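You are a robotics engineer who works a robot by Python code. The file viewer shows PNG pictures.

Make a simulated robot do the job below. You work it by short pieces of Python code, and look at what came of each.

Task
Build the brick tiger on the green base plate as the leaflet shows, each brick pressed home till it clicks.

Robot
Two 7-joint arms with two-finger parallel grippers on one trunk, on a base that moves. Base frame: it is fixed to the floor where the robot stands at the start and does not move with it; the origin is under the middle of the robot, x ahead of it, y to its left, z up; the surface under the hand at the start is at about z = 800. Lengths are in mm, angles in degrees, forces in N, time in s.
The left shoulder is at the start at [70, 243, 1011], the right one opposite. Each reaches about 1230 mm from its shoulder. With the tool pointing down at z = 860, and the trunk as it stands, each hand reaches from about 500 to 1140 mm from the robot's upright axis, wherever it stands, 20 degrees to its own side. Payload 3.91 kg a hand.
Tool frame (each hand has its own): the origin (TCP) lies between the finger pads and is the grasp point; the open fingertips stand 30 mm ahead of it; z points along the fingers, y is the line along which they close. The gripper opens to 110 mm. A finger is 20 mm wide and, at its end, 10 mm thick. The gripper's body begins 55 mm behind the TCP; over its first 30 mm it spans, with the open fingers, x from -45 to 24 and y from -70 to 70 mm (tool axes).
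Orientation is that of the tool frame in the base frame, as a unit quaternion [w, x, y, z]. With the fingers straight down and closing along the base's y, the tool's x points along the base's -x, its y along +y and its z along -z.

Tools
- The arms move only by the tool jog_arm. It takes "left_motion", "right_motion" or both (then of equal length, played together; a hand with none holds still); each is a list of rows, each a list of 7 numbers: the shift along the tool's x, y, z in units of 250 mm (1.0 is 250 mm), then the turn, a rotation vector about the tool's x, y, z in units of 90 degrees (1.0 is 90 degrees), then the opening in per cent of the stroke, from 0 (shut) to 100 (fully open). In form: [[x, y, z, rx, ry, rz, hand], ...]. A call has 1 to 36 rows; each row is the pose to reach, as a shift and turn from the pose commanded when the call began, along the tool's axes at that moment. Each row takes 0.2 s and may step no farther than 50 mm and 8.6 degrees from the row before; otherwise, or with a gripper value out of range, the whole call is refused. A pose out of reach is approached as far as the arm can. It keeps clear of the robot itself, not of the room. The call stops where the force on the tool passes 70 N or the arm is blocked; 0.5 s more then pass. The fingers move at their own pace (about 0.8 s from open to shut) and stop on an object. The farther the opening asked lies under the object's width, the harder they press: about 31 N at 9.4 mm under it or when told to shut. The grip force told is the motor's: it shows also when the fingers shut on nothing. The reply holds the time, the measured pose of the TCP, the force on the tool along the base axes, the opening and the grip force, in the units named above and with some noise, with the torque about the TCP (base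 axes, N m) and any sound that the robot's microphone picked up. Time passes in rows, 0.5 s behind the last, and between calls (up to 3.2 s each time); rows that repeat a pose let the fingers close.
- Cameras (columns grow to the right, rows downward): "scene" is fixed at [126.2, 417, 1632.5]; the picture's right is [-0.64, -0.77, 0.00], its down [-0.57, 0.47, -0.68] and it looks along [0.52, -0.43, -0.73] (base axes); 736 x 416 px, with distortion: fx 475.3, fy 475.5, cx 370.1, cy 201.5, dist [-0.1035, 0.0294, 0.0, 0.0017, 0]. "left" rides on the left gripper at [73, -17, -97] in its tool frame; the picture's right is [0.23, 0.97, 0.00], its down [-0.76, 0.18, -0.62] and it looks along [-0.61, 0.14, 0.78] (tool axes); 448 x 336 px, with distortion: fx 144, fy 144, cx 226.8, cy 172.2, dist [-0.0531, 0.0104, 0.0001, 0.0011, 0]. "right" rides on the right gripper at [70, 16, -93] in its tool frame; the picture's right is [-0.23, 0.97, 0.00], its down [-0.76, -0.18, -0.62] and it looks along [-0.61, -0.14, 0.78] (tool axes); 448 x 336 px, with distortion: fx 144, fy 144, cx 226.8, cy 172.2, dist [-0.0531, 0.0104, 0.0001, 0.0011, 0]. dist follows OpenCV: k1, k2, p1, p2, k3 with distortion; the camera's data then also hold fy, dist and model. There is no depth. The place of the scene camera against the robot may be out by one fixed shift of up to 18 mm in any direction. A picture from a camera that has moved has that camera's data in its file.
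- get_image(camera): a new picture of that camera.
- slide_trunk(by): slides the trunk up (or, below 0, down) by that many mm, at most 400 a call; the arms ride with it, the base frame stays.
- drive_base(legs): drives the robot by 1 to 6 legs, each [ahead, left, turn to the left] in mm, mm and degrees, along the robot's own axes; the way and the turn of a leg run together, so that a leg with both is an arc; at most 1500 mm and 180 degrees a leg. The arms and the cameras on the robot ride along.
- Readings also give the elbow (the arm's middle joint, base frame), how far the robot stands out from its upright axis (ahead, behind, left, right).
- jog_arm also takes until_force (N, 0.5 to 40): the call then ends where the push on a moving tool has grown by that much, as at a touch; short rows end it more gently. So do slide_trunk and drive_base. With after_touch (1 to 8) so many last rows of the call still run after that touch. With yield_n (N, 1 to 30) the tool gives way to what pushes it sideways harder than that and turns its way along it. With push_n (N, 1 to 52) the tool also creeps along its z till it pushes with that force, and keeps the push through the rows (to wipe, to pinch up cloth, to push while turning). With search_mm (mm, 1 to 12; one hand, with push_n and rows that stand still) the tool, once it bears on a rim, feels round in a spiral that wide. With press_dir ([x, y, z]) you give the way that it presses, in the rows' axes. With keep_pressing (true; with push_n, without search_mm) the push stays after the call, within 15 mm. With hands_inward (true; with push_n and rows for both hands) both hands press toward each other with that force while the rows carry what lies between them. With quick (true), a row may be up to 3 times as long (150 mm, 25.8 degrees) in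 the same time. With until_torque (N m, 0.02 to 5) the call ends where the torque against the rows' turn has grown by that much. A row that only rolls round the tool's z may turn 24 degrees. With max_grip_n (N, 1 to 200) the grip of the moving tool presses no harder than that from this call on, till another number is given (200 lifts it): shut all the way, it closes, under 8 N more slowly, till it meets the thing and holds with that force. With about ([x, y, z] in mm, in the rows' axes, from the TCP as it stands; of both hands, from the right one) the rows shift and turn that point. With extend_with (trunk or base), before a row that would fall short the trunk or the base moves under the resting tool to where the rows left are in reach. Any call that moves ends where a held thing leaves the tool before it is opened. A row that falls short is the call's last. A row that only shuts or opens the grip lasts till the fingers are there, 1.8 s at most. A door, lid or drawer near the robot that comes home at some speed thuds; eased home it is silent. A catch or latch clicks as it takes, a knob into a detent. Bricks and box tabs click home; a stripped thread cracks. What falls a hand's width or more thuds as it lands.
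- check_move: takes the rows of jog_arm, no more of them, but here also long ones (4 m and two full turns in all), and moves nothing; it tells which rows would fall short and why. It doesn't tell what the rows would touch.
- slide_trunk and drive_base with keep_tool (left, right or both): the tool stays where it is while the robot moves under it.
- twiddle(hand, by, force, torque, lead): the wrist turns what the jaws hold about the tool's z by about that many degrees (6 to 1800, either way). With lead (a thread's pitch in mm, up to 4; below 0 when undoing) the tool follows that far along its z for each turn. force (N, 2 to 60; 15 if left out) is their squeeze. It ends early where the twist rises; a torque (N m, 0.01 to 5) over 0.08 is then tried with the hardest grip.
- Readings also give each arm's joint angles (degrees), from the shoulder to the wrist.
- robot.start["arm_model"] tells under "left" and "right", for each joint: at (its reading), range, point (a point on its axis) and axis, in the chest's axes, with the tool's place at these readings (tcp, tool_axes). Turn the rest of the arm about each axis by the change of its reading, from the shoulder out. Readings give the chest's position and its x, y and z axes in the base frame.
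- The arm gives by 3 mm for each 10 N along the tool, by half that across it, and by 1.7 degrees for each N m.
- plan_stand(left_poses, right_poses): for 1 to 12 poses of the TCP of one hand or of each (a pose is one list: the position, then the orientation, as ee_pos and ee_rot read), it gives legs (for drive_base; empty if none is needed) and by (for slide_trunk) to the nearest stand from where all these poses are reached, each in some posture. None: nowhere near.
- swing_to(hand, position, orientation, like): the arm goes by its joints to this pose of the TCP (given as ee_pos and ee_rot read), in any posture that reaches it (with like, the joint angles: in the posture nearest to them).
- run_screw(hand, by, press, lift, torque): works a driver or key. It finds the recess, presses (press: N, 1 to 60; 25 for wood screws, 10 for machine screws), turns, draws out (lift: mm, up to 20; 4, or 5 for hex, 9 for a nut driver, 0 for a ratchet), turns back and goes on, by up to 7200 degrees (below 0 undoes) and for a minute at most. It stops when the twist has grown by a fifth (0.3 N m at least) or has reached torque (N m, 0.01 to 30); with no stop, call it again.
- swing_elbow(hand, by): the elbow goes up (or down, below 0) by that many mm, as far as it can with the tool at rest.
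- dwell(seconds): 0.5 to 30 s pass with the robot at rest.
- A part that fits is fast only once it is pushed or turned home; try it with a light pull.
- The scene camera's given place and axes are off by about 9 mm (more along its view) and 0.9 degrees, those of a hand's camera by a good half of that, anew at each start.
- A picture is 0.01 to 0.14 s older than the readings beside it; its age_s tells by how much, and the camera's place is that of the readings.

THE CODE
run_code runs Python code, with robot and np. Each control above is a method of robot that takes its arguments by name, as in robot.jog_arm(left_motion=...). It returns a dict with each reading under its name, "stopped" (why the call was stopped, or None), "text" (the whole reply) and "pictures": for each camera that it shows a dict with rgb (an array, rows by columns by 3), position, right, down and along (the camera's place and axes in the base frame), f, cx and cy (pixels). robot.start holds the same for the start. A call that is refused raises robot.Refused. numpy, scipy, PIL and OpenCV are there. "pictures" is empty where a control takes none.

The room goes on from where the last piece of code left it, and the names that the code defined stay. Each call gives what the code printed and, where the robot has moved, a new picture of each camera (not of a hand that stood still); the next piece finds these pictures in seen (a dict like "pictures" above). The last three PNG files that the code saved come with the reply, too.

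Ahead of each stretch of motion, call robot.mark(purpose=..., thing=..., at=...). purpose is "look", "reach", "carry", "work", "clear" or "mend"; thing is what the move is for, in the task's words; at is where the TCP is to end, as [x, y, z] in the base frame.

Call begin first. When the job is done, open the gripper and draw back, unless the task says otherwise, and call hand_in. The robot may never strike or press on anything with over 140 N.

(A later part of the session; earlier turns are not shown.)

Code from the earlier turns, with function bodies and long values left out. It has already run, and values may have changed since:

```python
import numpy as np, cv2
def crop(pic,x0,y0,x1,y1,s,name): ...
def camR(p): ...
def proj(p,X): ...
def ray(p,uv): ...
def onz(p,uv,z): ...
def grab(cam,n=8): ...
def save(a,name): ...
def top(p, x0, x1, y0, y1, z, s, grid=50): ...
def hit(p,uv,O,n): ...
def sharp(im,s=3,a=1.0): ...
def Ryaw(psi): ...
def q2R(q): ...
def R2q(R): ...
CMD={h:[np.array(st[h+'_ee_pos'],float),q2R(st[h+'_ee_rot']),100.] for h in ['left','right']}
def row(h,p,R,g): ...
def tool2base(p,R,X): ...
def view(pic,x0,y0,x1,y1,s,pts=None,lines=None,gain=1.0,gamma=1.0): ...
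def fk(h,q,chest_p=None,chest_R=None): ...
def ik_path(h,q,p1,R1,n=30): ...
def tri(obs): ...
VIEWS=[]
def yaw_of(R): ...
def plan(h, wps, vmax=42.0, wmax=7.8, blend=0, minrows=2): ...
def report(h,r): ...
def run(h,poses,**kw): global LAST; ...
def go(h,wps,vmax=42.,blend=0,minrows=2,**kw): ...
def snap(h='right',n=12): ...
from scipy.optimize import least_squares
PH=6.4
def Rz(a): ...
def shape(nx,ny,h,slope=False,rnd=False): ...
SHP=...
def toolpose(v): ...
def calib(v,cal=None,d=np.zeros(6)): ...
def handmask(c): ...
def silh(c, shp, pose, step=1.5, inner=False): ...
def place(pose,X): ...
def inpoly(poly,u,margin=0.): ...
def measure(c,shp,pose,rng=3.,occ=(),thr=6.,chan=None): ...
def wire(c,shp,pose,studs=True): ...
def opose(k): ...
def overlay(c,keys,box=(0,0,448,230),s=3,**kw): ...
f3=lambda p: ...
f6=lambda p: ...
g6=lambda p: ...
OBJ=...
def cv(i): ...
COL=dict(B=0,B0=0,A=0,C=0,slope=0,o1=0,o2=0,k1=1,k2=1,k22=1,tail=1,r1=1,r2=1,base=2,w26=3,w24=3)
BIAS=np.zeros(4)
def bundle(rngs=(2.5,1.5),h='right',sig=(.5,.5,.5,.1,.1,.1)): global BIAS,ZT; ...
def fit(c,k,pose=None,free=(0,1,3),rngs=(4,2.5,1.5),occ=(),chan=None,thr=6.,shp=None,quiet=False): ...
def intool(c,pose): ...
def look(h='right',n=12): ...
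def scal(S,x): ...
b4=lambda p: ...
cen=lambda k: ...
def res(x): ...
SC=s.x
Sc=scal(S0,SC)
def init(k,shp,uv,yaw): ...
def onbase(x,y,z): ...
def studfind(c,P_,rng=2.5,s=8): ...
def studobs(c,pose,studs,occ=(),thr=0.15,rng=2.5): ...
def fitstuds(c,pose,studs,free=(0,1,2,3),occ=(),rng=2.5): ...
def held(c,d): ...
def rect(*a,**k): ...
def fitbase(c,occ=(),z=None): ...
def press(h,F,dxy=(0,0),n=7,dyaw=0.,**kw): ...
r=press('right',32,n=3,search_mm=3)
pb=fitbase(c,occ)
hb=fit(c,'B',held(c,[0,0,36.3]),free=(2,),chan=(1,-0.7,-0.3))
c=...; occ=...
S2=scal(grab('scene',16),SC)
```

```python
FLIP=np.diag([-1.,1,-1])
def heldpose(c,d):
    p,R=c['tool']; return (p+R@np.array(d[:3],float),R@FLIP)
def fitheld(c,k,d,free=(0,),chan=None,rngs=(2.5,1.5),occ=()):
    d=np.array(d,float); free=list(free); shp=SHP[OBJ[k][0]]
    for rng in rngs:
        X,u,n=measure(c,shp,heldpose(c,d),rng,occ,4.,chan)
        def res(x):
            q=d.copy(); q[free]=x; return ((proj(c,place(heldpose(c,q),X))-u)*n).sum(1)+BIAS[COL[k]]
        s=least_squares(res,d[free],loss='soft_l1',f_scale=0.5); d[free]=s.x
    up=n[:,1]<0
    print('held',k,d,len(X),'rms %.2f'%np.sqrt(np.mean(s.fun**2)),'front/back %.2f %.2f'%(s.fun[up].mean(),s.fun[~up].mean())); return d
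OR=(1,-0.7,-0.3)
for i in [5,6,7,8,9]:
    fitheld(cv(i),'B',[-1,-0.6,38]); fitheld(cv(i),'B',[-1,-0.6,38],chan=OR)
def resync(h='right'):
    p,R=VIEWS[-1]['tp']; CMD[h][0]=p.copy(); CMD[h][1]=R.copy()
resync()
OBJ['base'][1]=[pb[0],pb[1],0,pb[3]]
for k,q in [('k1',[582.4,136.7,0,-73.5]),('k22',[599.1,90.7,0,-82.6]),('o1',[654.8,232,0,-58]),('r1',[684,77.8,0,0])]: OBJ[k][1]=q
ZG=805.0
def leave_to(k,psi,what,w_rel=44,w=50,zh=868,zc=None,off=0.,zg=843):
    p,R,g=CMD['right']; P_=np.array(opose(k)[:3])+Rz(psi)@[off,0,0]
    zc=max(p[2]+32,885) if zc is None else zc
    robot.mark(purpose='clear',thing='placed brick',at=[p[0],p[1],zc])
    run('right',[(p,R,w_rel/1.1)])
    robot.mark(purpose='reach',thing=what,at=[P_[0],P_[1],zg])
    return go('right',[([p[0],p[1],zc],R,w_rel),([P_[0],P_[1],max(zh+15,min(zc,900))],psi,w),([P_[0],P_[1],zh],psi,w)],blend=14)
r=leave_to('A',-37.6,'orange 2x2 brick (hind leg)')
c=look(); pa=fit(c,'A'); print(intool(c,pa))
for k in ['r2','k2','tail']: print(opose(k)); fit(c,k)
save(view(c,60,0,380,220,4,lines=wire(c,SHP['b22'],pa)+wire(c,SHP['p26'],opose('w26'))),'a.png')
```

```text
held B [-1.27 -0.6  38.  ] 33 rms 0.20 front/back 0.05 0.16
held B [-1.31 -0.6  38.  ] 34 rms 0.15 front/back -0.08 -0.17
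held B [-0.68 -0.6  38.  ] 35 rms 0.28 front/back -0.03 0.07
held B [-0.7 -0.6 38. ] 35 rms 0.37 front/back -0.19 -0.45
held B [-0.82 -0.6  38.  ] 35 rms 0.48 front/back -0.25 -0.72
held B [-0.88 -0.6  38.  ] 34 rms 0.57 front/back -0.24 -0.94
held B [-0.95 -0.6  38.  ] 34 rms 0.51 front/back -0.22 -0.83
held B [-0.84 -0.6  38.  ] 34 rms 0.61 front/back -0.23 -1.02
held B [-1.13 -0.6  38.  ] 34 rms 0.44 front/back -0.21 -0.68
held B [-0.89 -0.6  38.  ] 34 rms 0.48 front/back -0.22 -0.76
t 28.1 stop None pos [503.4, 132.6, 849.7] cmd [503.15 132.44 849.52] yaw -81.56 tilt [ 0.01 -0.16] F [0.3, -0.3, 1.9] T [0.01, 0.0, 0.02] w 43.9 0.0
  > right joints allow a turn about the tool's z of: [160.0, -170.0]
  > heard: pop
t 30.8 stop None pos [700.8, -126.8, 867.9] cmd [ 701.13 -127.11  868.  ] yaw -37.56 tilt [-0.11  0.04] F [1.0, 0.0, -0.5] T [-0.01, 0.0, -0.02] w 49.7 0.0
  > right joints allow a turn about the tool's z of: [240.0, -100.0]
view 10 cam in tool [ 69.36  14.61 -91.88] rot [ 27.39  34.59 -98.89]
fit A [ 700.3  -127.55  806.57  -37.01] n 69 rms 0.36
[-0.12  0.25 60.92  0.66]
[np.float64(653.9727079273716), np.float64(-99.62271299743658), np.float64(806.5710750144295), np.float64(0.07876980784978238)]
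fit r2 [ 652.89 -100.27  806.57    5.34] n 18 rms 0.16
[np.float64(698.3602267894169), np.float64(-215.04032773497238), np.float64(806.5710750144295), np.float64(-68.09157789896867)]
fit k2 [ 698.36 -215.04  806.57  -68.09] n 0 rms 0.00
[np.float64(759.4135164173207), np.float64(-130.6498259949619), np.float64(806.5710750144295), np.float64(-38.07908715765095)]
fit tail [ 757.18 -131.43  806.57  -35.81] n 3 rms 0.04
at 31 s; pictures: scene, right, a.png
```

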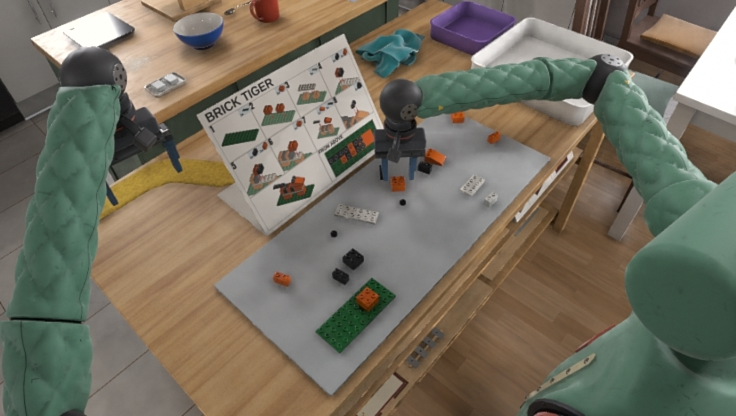

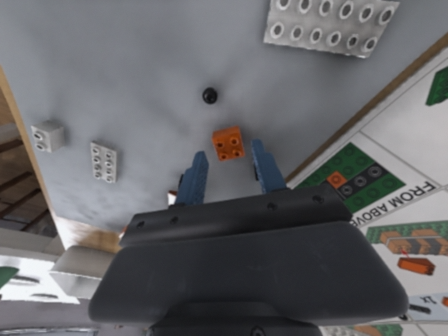

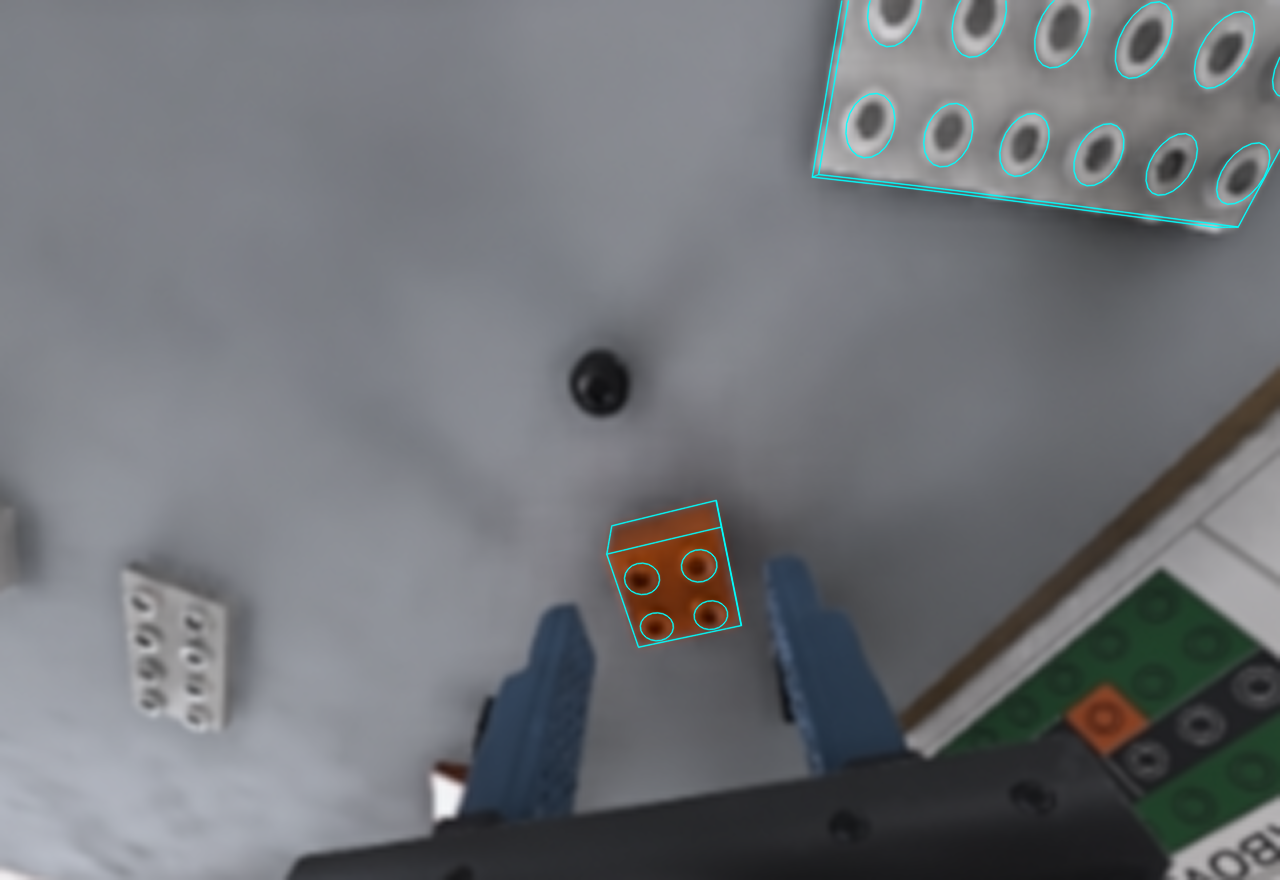

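```python
S3=scal(grab('scene',24),SC)
b=fit(S3,'base',occ=[(SHP['b22'],np.r_[onbase(32,0,PH),-81.7])],rngs=(2,1.5))
Tb=np.r_[place(b,[32,0,PH]),b[3]]; print(Tb)
fit(S3,'B',Tb,free=(2,),chan=OR,rngs=(3,2));fit(S3,'B',Tb,free=(0,1,3),chan=OR,rngs=(3,2))
save(np.hstack([view(S3,340,270,400,330,12,lines=wire(S3,SHP['b22'],Tb)),view(S3,340,270,400,330,12)]),'a.png')
```

```text
fit base [498.51 161.8  806.57 -81.58] n 130 rms 0.25
[503.19 130.15 812.97 -81.58]
fit B [503.19 130.15 813.54 -81.58] n 42 rms 0.39
fit B [503.42 130.35 812.97 -81.26] n 42 rms 0.38
at 31 s; pictures: a.png
```

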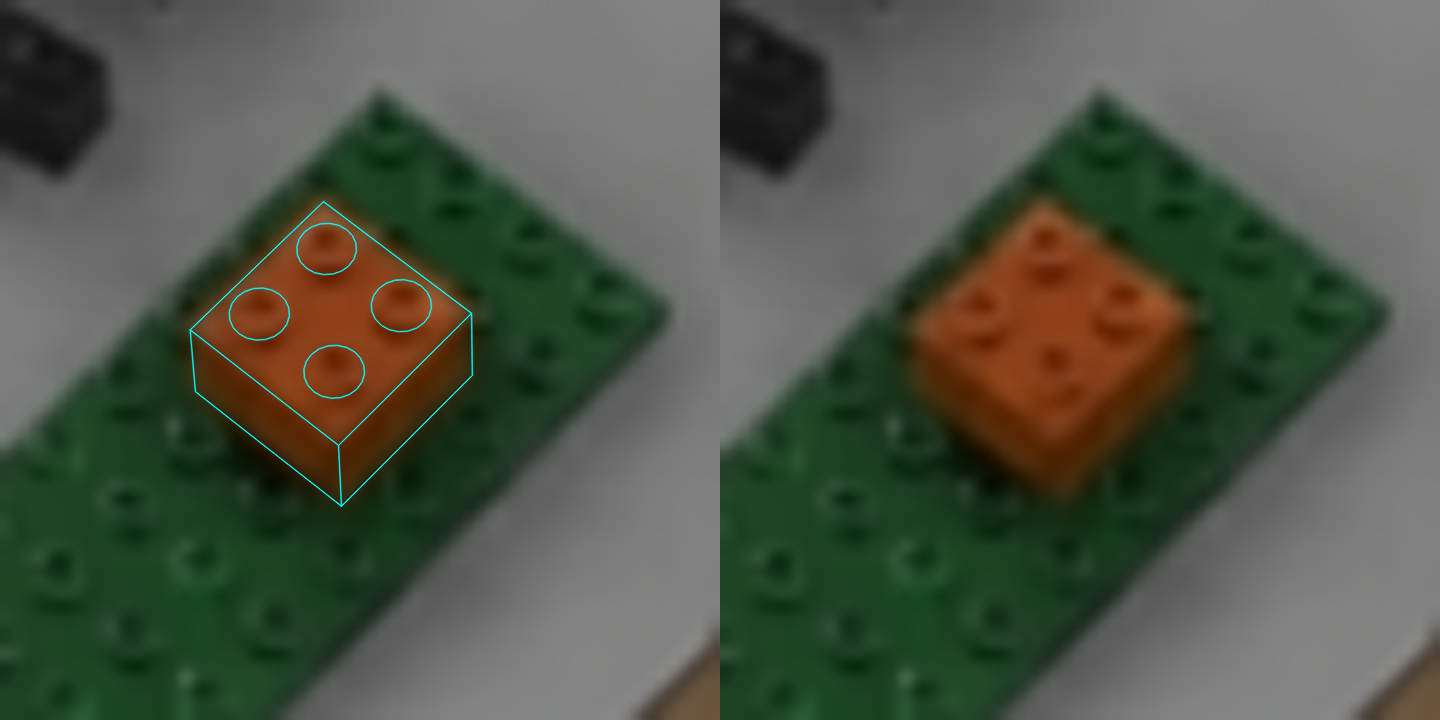

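```python
pw=fitstuds(c,opose('w26'),SHP['p26']['studs'],free=(0,1,3)); OBJ['w26'][1]=[pw[0],pw[1],0,pw[3]]
OBJ['r2'][1]=[653.2,-100,0,0]
def grasp(k,pose,c,zg=843.,wg=18,off=0.,psi=None,w=None,tol=2.0):
    psi=pose[3] if psi is None else psi
    tp,tR=c['tool']; P_=np.array(pose[:3])+Rz(psi)@[off,0,0]
    q=P_+0.5*(CMD['right'][0]-tp); w=CMD['right'][2]*1.1 if w is None else w
    z0=CMD['right'][0][2]
    go('right',[([q[0],q[1],z0-(z0-zg)*0.3],psi,w),([q[0],q[1],zg],psi,w)],vmax=16,blend=4)
    c=look(); pb=fit(c,k,pose); d=intool(c,pb); print('in tool',d)
    if abs(d[0]-off)>tol or abs(d[1])>3:
        save(view(c,170,90,290,190,8,lines=wire(c,SHP[OBJ[k][0]],pb)),'a.png'); raise Exception('not in place')
    p,R,g=CMD['right']; run('right',[(p,R,wg/1.1)])
    c=look(); depth=(2*c['tool'][0][2]+zg)/3-ZG
    return c,fitheld(c,k,[d[0]-0.9,-0.6,depth])
def carry(T,psi,hd,what,above=9.,zc=None,side=(0,0)):
    p,R,g=CMD['right']; Rt=Ryaw(psi); E=np.array(T)-Rt@np.array(hd)
    robot.mark(purpose='carry',thing=what,at=[float(e) for e in E])
    zc=max(p[2]+45,E[2]+38) if zc is None else zc
    return go('right',[([p[0],p[1],min(zc,p[2]+55)],R,g*1.1),((np.array([p[0],p[1],zc])+[E[0],E[1],zc])/2,(yaw_of(R)+psi)/2,g*1.1),([E[0]+side[0],E[1]+side[1],zc],psi,g*1.1),(E+[side[0],side[1],above],psi,g*1.1)],blend=12)
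c,hd=grasp('A',pa,c)
r=carry(onbase(-32,0,PH-1),OBJ['base'][1][3],hd,'orange 2x2 brick (hind leg)',above=9)
c=look(); occ=[(SHP['b22'],heldpose(c,hd)),(SHP['b22'],np.r_[onbase(32,0,PH),-81.7])]
pb=fitbase(c,occ); hd2=fitheld(c,'A',hd); print('target in tool',intool(c,np.r_[place(pb,[-32,0,PH]),pb[3]]))
save(view(c,150,40,310,200,7,lines=wire(c,SHP['base'],pb)+wire(c,SHP['b22'],heldpose(c,hd2))+wire(c,SHP['b22'],np.r_[place(pb,[32,0,PH]),pb[3]]),gamma=0.7),'a.png')
```

```text
studs [ 694.88    3.22  806.57 -145.84] 8 rms 0.27
t 31.9 stop None pos [700.8, -127.0, 843.3] cmd [ 700.77 -127.24  843.  ] yaw -37.20 tilt [-0.25 -0.04] F [-0.6, 0.7, -0.1] T [0.01, -0.01, 0.02] w 49.7 0.0
  > right joints allow a turn about the tool's z of: [240.0, -90.0]
view 11 cam in tool [ 70.5   15.47 -92.03] rot [ 27.59  34.65 -98.8 ]
fit A [ 700.82 -127.72  806.57  -37.49] n 75 rms 0.41
in tool [-0.91  0.16 36.46 -0.24]
t 32.5 stop None pos [701.2, -127.0, 843.0] cmd [ 700.77 -127.24  843.  ] yaw -36.73 tilt [-0.14 -0.07] F [0.0, -0.1, -0.9] T [-0.02, 0.0, 0.03] w 30.8 31.0
  > right joints allow a turn about the tool's z of: [240.0, -90.0]
view 12 cam in tool [ 69.3   15.9  -92.05] rot [ 27.41  34.6  -98.69]
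held A [-1.41 -0.6  37.8 ] 33 rms 0.30 front/back 0.02 0.17
t 35.5 stop None pos [497.6, 197.4, 857.6] cmd [493.92 196.07 858.77] yaw -81.81 tilt [-0.1   0.24] F [0.8, 0.0, 0.0] T [0.02, -0.03, 0.0] w 30.8 31.3
  > right joints allow a turn about the tool's z of: [160.0, -180.0]
view 13 cam in tool [ 68.45  14.24 -92.42] rot [ 27.32  34.55 -98.68]
fit base [498.57 162.47 802.56 -82.36] n 81 rms 0.49
studs [498.78 163.82 807.22 -81.59] 10 rms 0.47
held A [-1.06 -0.6  37.8 ] 34 rms 0.67 front/back -0.26 -1.10
target in tool [-1.8  -2.37 46.16 -0.19]
at 35 s; pictures: scene, right, a.png
```

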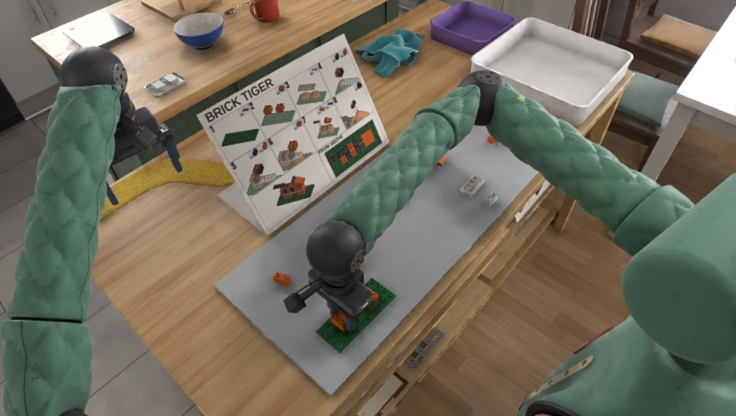

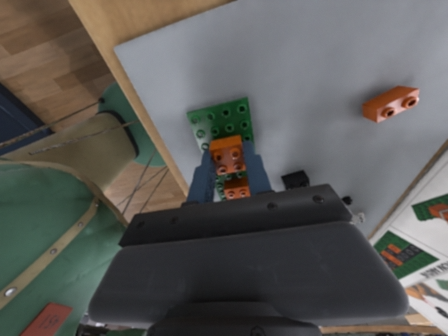

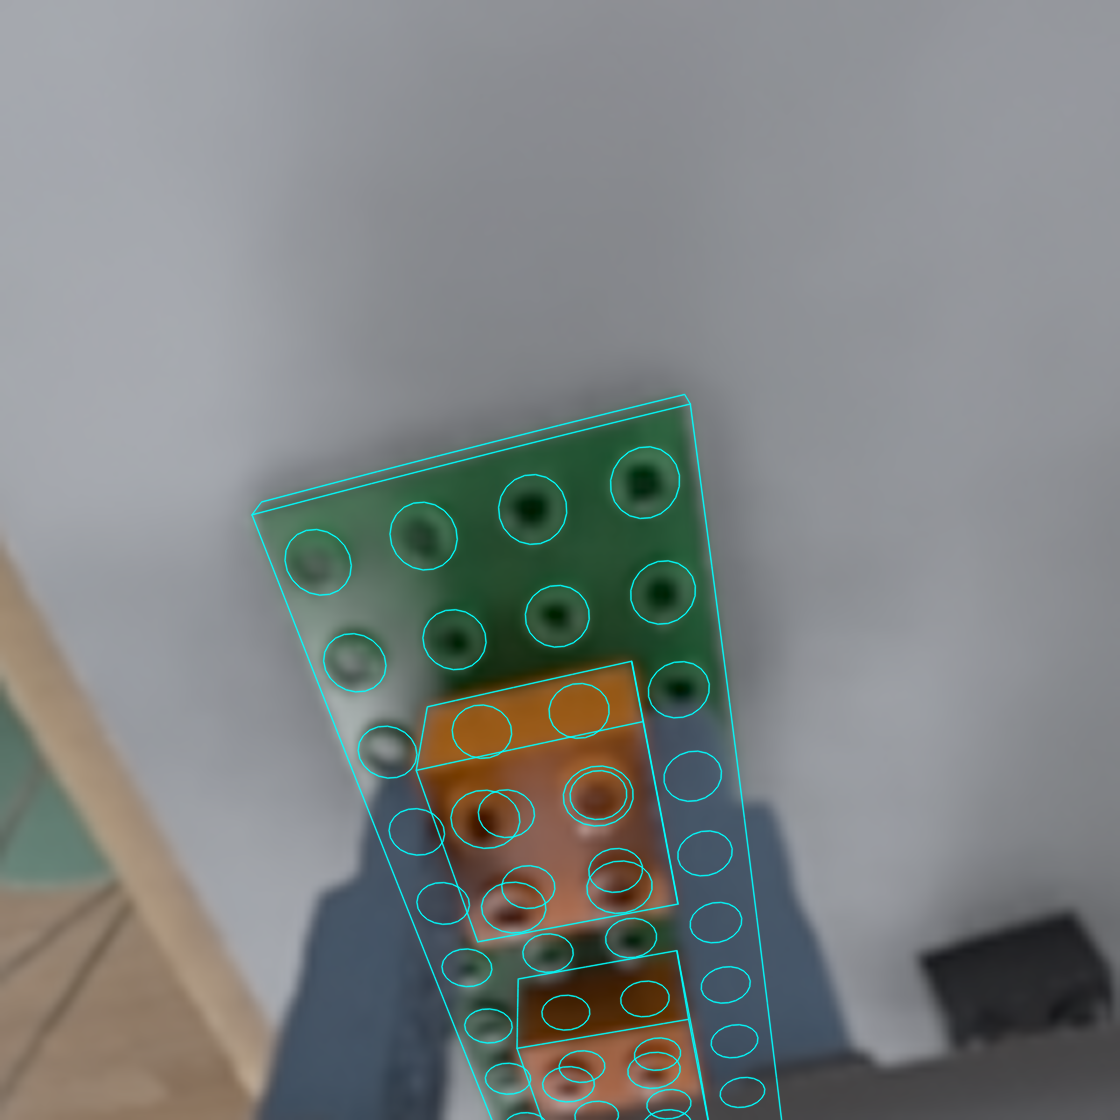

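```python
print(r['right_joint angles'],r['right_elbow'],c['tool'][0])
ZB=805.7
q=np.r_[pb[:2],ZB,-81.7]
p1=fit(c,'base',q,occ=occ); p2=fitstuds(c,p1+[0,0,0.3,0],SHP['base']['studs'],occ=occ,free=(0,1,3))
for p in (p1,p2): print('target in tool',intool(c,np.r_[place(p,[-32,0,PH]),p[3]]))
fit(c,'o1',np.r_[654.8,232,ZB,-58])
S4=scal(grab('scene',24),SC)
save(np.hstack([view(c,175,80,275,200,7,lines=wire(c,SHP['base'],p2)+wire(c,SHP['b22'],np.r_[place(p2,[32,0,PH]),p2[3]]),gamma=0.7),view(c,175,80,275,200,7,gamma=0.7)]),'a.png')
save(view(S4,300,270,410,370,9,gamma=0.7),'b.png')
```

```text
[92.9, 9.2, -87.2, 117.5, -86.5, 91.3, 10.3] [606.9, -291.6, 1036.0] [496.42 196.71 857.45]
fit base [498.62 163.18 805.7  -81.88] n 78 rms 0.25
studs [498.77 163.34 806.   -81.58] 10 rms 0.52
target in tool [-1.75 -2.47 45.34 -0.1 ]
target in tool [-1.61 -2.47 45.04  0.21]
fit o1 [656.18 231.95 805.7  -61.12] n 77 rms 0.18
at 35 s; pictures: a.png, b.png
```

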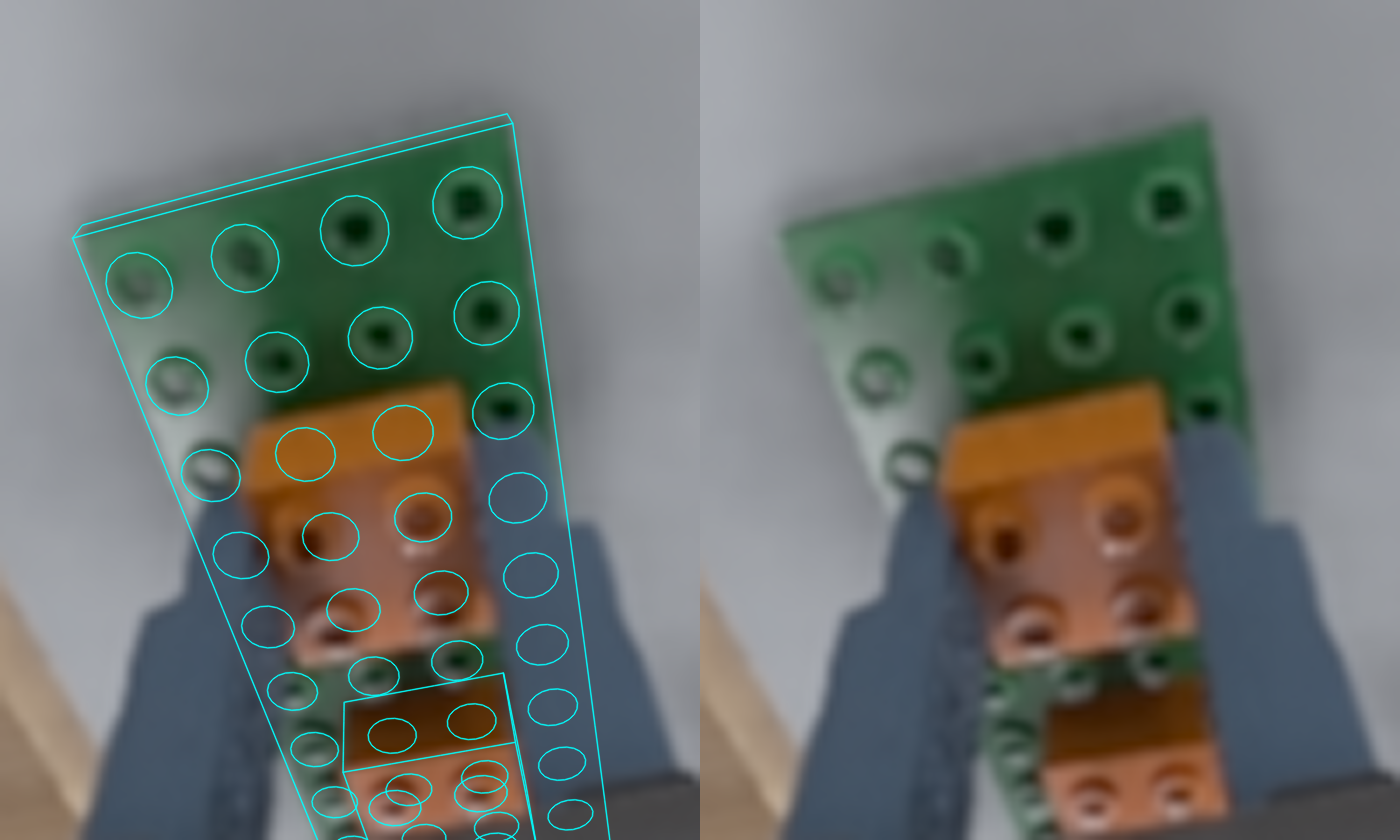

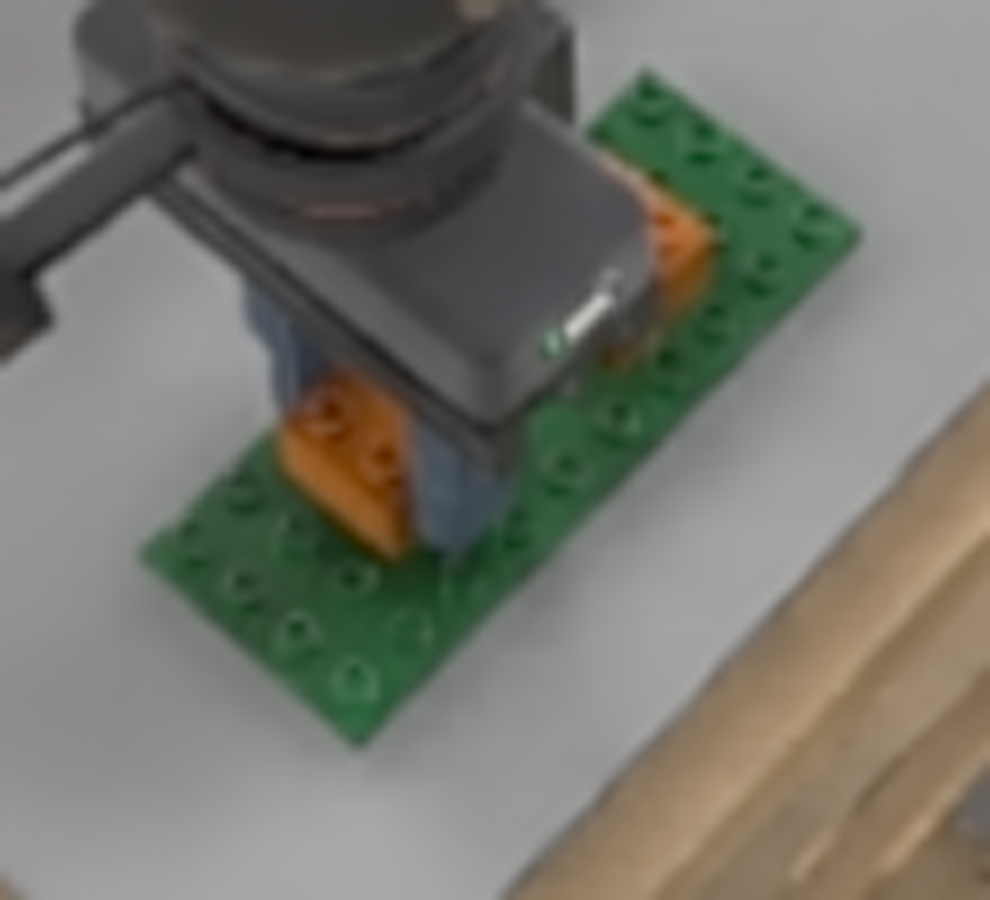

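```python
OBJ['o1'][1]=[655.8,231.9,0,-61.1]
BUILT=[('B','b22',[32,0,PH])]
def built_occ(pb): return [(SHP[s],np.r_[place(pb,q),pb[3]]) for k,s,q in BUILT]
def locate(c,k,hd,tq,zb=None,show=True):
    zb=ZB if zb is None else zb
    q=np.array(opose('base')); q[2]=zb
    occ=built_occ(q)+([(SHP[OBJ[k][0]],heldpose(c,hd))] if k else [])
    p1=fit(c,'base',q,occ=occ); p2=fitstuds(c,p1+[0,0,0.3,0],SHP['base']['studs'],occ=occ,free=(0,1,3))
    pb=(p1+p2)/2; OBJ['base'][1]=[pb[0],pb[1],0,pb[3]]
    t=intool(c,np.r_[place(pb,tq),pb[3]]); e=t-np.r_[hd,0]; print('target in tool',t,'error',e)
    if show:
        L=wire(c,SHP['base'],pb)
        for sh,po in built_occ(pb)+occ[-1:]: L+=wire(c,sh,po)
        save(np.hstack([view(c,175,80,275,200,7,lines=L,gamma=0.7),view(c,175,80,275,200,7,gamma=0.7)]),'a.png')
    return e
def nudge(e,above,h='right'):
    p,R,g=CMD[h]; q=p+R@np.array([e[0],e[1],e[2]-above]); R2=Rz(e[3] if abs(e[3])>0.3 else 0)@R
    return run(h,[(q,R2,g)])
hd=np.array([-1.25,-0.6,37.8])
e=locate(c,'A',hd,[-32,0,PH]); nudge(e,5.8)
c=look(); e=locate(c,'A',hd,[-32,0,PH]); fit(c,'o1',np.r_[654.8,232,ZB,-61])
```

```text
fit base [498.61 163.18 805.7  -81.9 ] n 78 rms 0.25
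studs [498.82 163.38 806.   -81.54] 9 rms 0.54
target in tool [-1.67 -2.46 45.19  0.07] error [-0.42 -1.86  7.39  0.07]
t 36.0 stop None pos [493.1, 195.8, 857.1] cmd [492.15 195.39 857.18] yaw -81.72 tilt [-0.1   0.24] F [-0.5, -0.3, -0.3] T [0.0, -0.02, -0.01] w 30.8 31.2
  > right joints allow a turn about the tool's z of: [160.0, -180.0]
view 14 cam in tool [ 69.41  16.6  -92.22] rot [ 27.45  34.64 -98.78]
fit base [497.94 162.74 805.7  -81.95] n 89 rms 0.26
studs [497.75 162.83 806.   -82.03] 9 rms 0.52
target in tool [-1.44  0.25 44.64 -0.22] error [-0.19  0.85  6.84 -0.22]
fit o1 [655.75 231.32 805.7  -60.96] n 78 rms 0.23
at 36 s; pictures: scene, a.png
```

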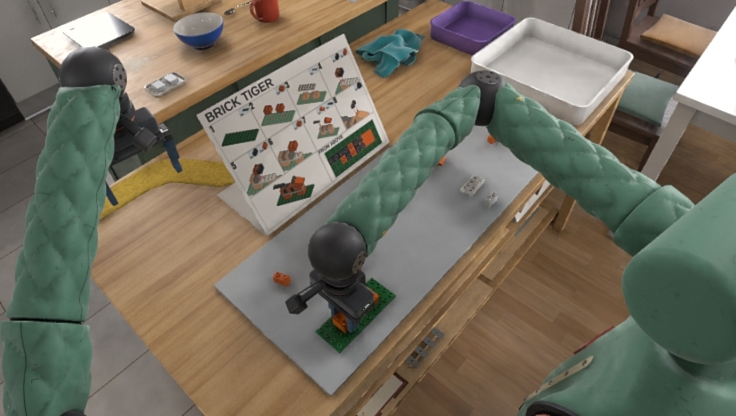

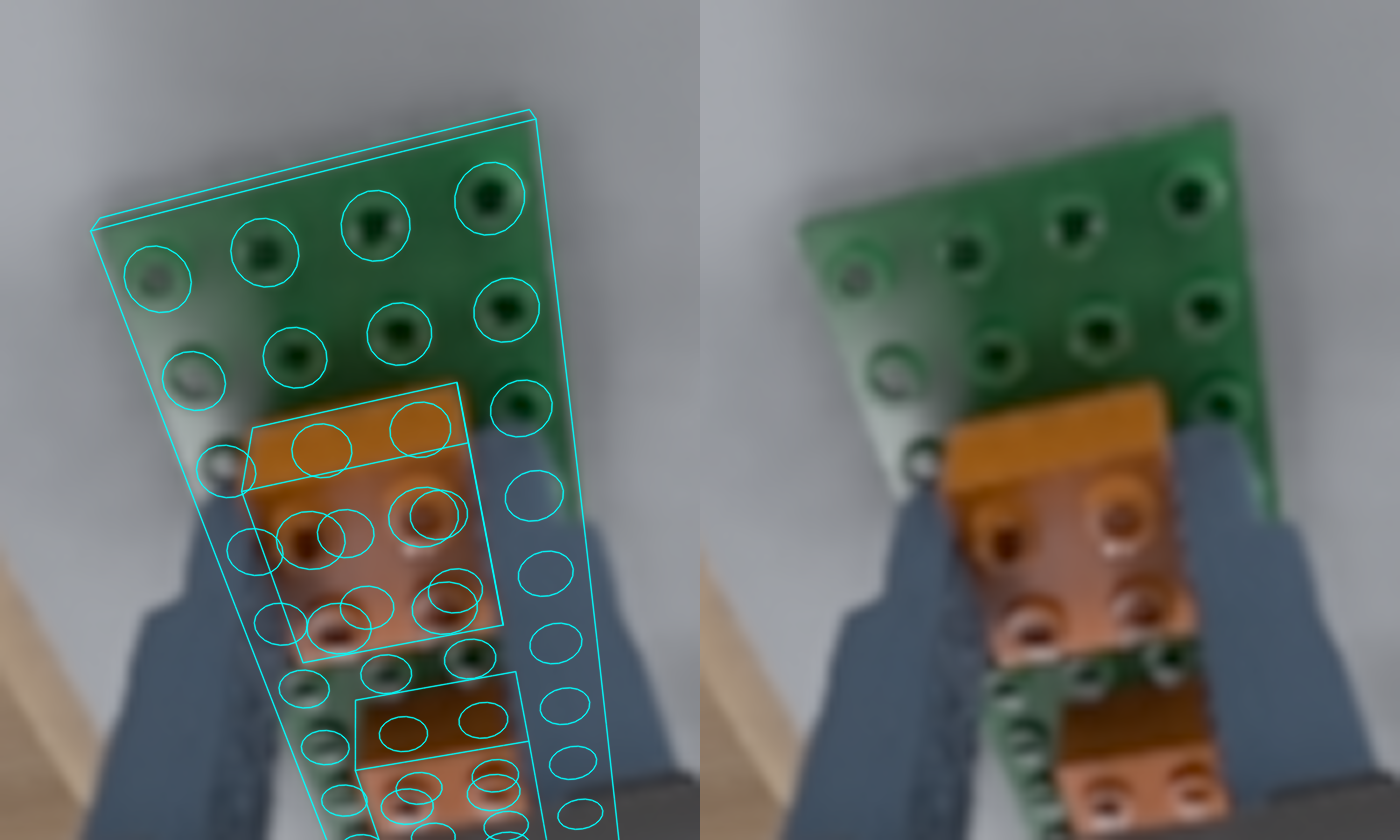

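```python
nudge(e,4.8)
c=look(); e=locate(c,'A',hd,[-32,0,PH])
robot.mark(purpose='work',thing='orange 2x2 brick (hind leg)',at=[493.5,195.5,850])
r=press('right',35,n=3,search_mm=2)
c=look(); resync(); e=locate(c,'A',hd,[-32,0,PH]); fitheld(c,'A',hd); print(r.get('right_mean force'))
```

```text
t 36.5 stop None pos [494.9, 196.4, 854.6] cmd [493.02 195.32 855.14] yaw -81.72 tilt [-0.1   0.24] F [0.5, -0.3, -0.6] T [0.03, 0.02, 0.02] w 30.8 30.9
  > right joints allow a turn about the tool's z of: [160.0, -180.0]
view 15 cam in tool [ 68.91  15.22 -93.52] rot [ 27.36  34.68 -98.71]
fit base [497.85 163.75 805.7  -81.86] n 87 rms 0.21
studs [498.02 163.98 806.   -81.6 ] 10 rms 0.50
target in tool [-0.49 -0.75 42.79  0.01] error [ 0.76 -0.15  4.99  0.01]
t 53.7 stop None pos [495.6, 196.0, 849.0] cmd [493.02 195.32 855.14] yaw -83.43 tilt [0. 0.] F [-0.3, 3.1, 9.1] T [0.02, 0.0, 0.05] w 30.8 30.9
  > right joints allow a turn about the tool's z of: [160.0, -180.0]
  > the right tool went since the first touch: [0.4, -1.2, -1.8]
view 16 cam in tool [ 67.95  15.68 -93.  ] rot [ 27.43  34.52 -98.78]
fit base [498.24 162.64 805.7  -83.43] n 83 rms 0.29
studs [498.91 162.82 806.   -82.83] 8 rms 0.48
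target in tool [-0.63 -0.52 36.9   0.32] error [ 0.62  0.08 -0.9   0.32]
held A [-1.2 -0.6 37.8] 34 rms 0.64 front/back -0.25 -1.08
[0.11, 0.02, 7.74]
at 54 s; pictures: scene, right, a.png
```

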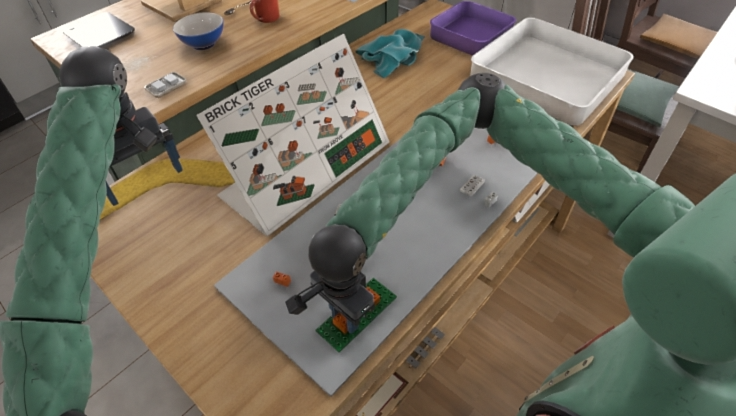

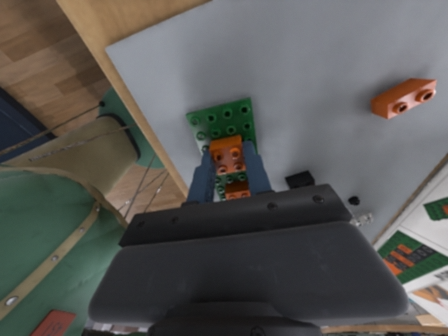

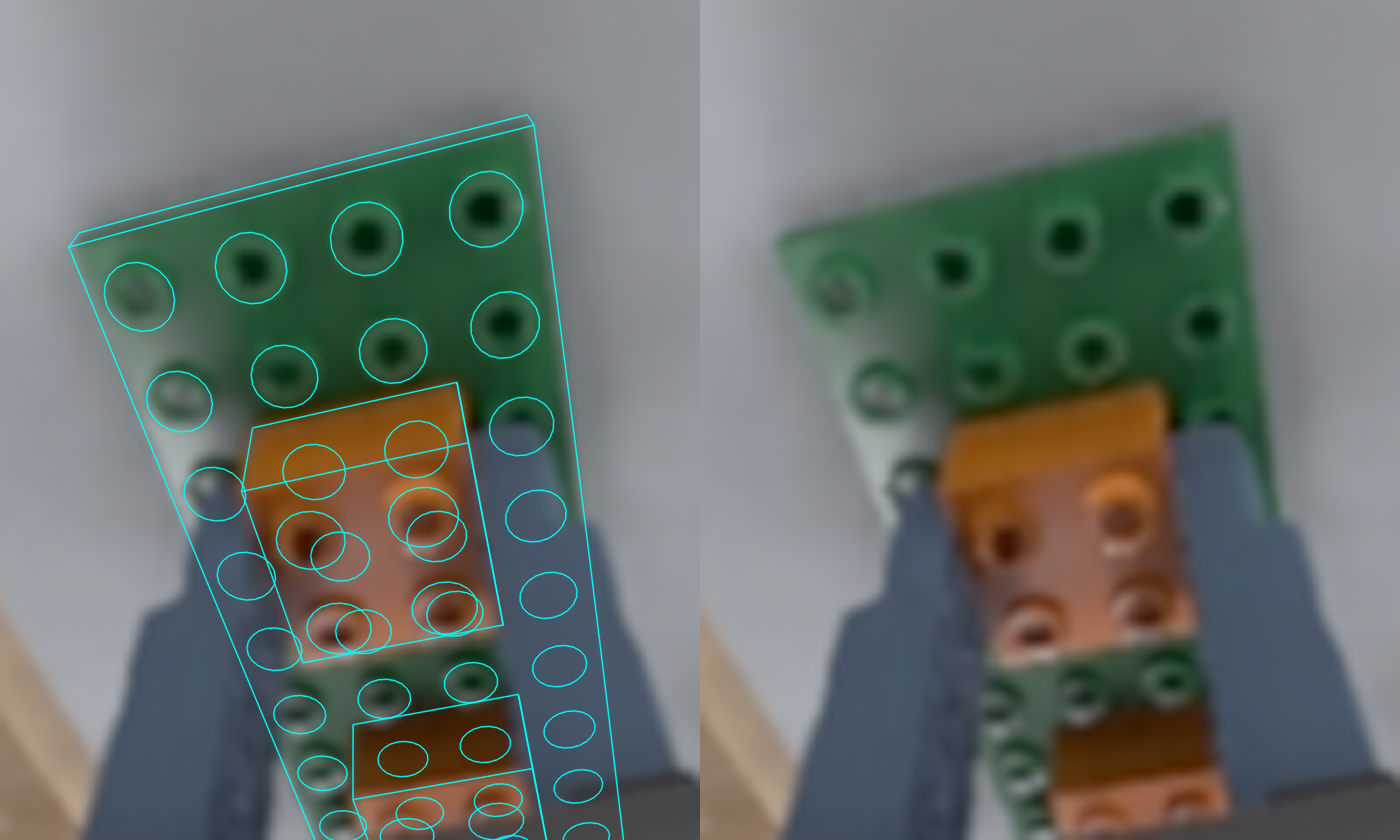

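```python
r=press('right',35,n=6)
c=look(); e=locate(c,'A',hd,[-32,0,PH]); fitheld(c,'A',hd); print(r.get('right_mean force'))
```

```text
t 55.1 stop None pos [495.5, 195.7, 849.0] cmd [495.18 195.16 849.15] yaw -82.94 tilt [0.08 0.09] F [-0.2, -0.6, 35.6] T [-0.1, 0.01, -0.19] w 30.8 31.5
  > right joints allow a turn about the tool's z of: [160.0, -180.0]
view 17 cam in tool [ 68.18  15.32 -93.79] rot [ 27.32  34.46 -98.61]
fit base [498.21 162.48 805.7  -82.92] n 80 rms 0.26
studs [499.04 162.6  806.   -82.22] 8 rms 0.53
target in tool [-0.76 -0.55 37.26  0.29] error [ 0.49  0.05 -0.54  0.29]
held A [-1.21 -0.6  37.8 ] 34 rms 0.61 front/back -0.23 -1.03
[0.69, 0.97, 29.9]
at 55 s; pictures: scene, a.png
```

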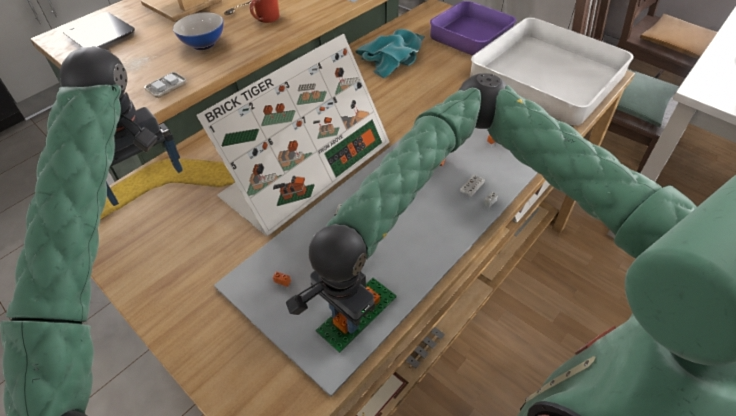

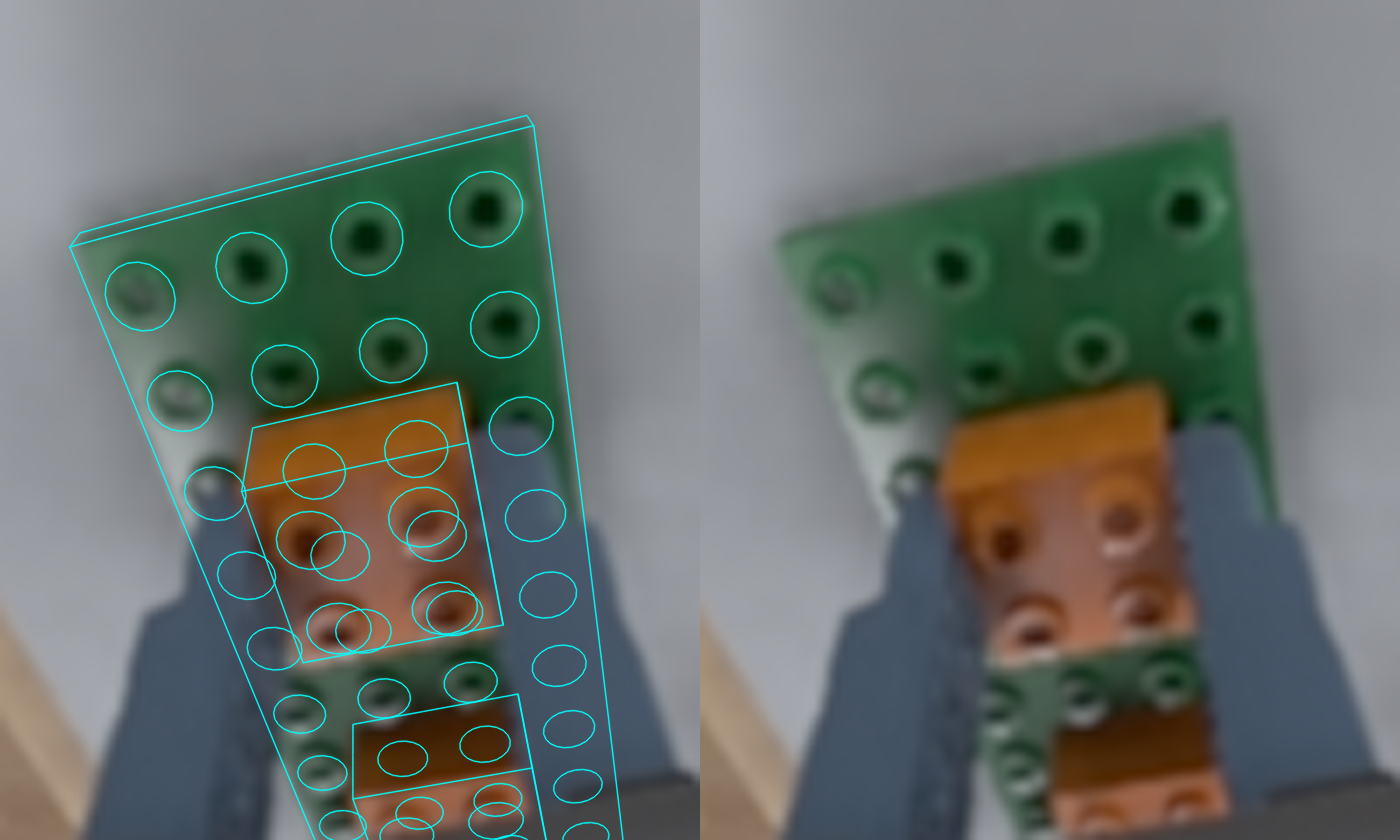

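```python
print(r['text'])
def imshift(va,vb,box):
    x0,y0,x1,y1=box
    a=cv2.cvtColor(va['rgb'].astype(np.float32),cv2.COLOR_RGB2GRAY)[y0:y1,x0:x1]; b=cv2.cvtColor(vb['rgb'].astype(np.float32),cv2.COLOR_RGB2GRAY)
    W=np.array([[1,0,x0],[0,1,y0]],np.float32)
    cc,W=cv2.findTransformECC(np.ascontiguousarray(a),b,W,cv2.MOTION_TRANSLATION,(3,100,1e-6),None,3)
    return W[:,2]-[x0,y0],round(cc,3)
c0=c
CMD['right'][1]=Ryaw(-81.75)
p,R,g=CMD['right']; r=run('right',[(p+[0,0,1.5],R,g),(p+[0,0,3.],R,g)])
c=look(); print('plate',imshift(c0,c,(185,92,258,132)),'o1',imshift(c0,c,(365,70,440,125)),'B',imshift(c0,c,(224,178,248,196)))
save(np.hstack([view(c0,175,80,275,200,7,gamma=0.7),view(c,175,80,275,200,7,gamma=0.7)]),'a.png')
```

```text
time_s: 55.1
left_ee_pos: [819.6, 366.3, 1082.6]
left_ee_rot: [0.0, 0.0, 1.0, 0.0]
left_force: [0.0, 0.4, -0.7]
left_mean force: [0.09, -0.12, -0.09]
left_torque: [-0.03, 0.03, 0.0]
left_gripper_width: 109.8
left_finger_force: 0.1
left_joint angles: [96.6, 49.2, -69.6, 88.4, 93.6, -115.2, 40.7]
left_elbow: [446.1, 627.9, 1065.8]
right_ee_pos: [495.5, 195.7, 849.0]
right_ee_rot: [0.0, 0.662, 0.749, 0.001]
right_force: [-0.2, -0.6, 35.6]
right_mean force: [0.69, 0.97, 29.9]
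right_torque: [-0.1, 0.01, -0.19]
right_gripper_width: 30.8
right_finger_force: 31.5
right_joint angles: [92.0, 9.3, -87.6, 117.7, -87.5, 91.4, 11.3]
right_elbow: [607.3, -295.6, 1027.1]
right joints allow a turn about the tool's z of: [160.0, -180.0]
trunk travel left (down, up): [-456.0, 484.0]
robot x, y, heading: [1.1, 0.2, -0.2]
stands out: [888.0, 270.0, 726.0, 368.0]
chest position: [8.0, 2.7, 1006.9]
chest axes: [[1.0, 0.0, -0.0081], [0.0, 1.0, -0.0028], [0.0081, 0.0028, 1.0]]
t 55.7 stop None pos [495.5, 195.7, 849.0] cmd [495.18 195.16 852.  ] yaw -82.94 tilt [0.08 0.09] F [2.0, 3.3, 27.0] T [-0.05, 0.02, -0.16] w 30.8 30.7
  > right joints allow a turn about the tool's z of: [160.0, -180.0]
view 18 cam in tool [ 68.18  15.32 -93.79] rot [ 27.32  34.46 -98.61]
plate (array([ 0.01, -0.02]), 1.0) o1 (array([0.02, 0.01]), 1.0) B (array([0.02, 0.02]), 0.996)
at 56 s; pictures: scene, a.png
```

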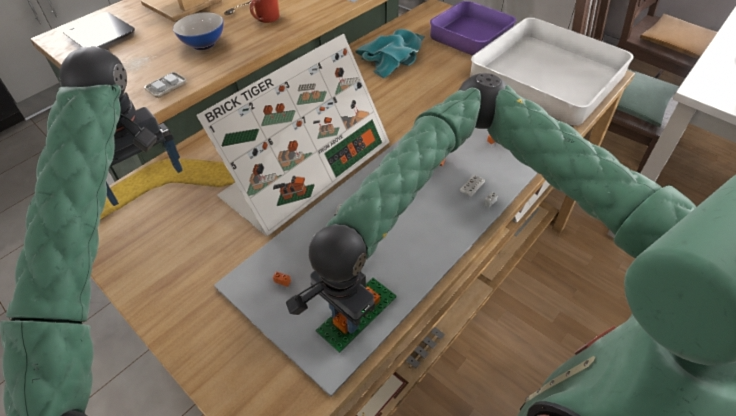

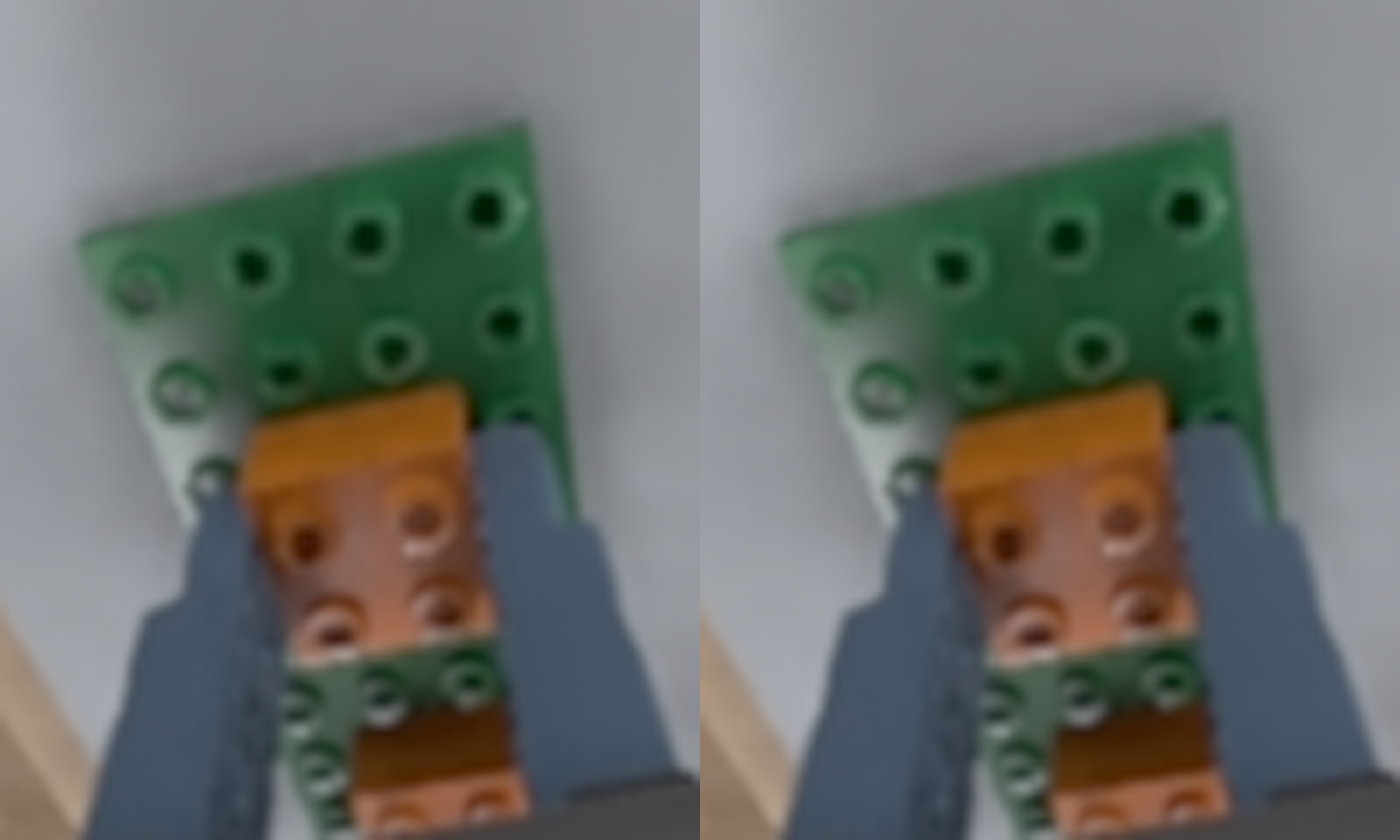

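```python
def press(h,F,dxy=(0,0),n=7,dyaw=0.,**kw):
    p,R,g=CMD[h]; p=p+[dxy[0],dxy[1],0]; R=Rz(dyaw)@R
    r=run(h,[(p,R,g)]*n,push_n=F,**kw)
    if r['stopped'] and 'measured one' in r['stopped']:
        CMD[h][0]=np.array(r[h+'_ee_pos'],float); CMD[h][1]=q2R(r[h+'_ee_rot'])
    else: CMD[h][0][2]=r[h+'_ee_pos'][2]-0.33*r[h+'_force'][2]
    return r
r=press('right',48,n=7,dyaw=-0.6)
c=look(); print('plate',imshift(c0,c,(185,92,258,132)),'o1',imshift(c0,c,(365,70,440,125)),'held',imshift(c0,c,(214,142,244,172)))
```

```text
t 57.3 stop None pos [495.5, 195.7, 848.9] cmd [495.18 195.16 852.  ] yaw -82.94 tilt [0.07 0.25] F [2.5, 2.3, 47.0] T [-0.12, 0.21, 0.07] w 30.8 31.5
  > right joints allow a turn about the tool's z of: [160.0, -180.0]
view 19 cam in tool [ 68.24  15.31 -93.79] rot [ 27.4   34.52 -98.6 ]
plate (array([ 0.04, -0.02]), 0.999) o1 (array([-0.04, -0.02]), 0.999) held (array([-0.05, -0.07]), 0.994)
at 57 s; pictures: scene
```

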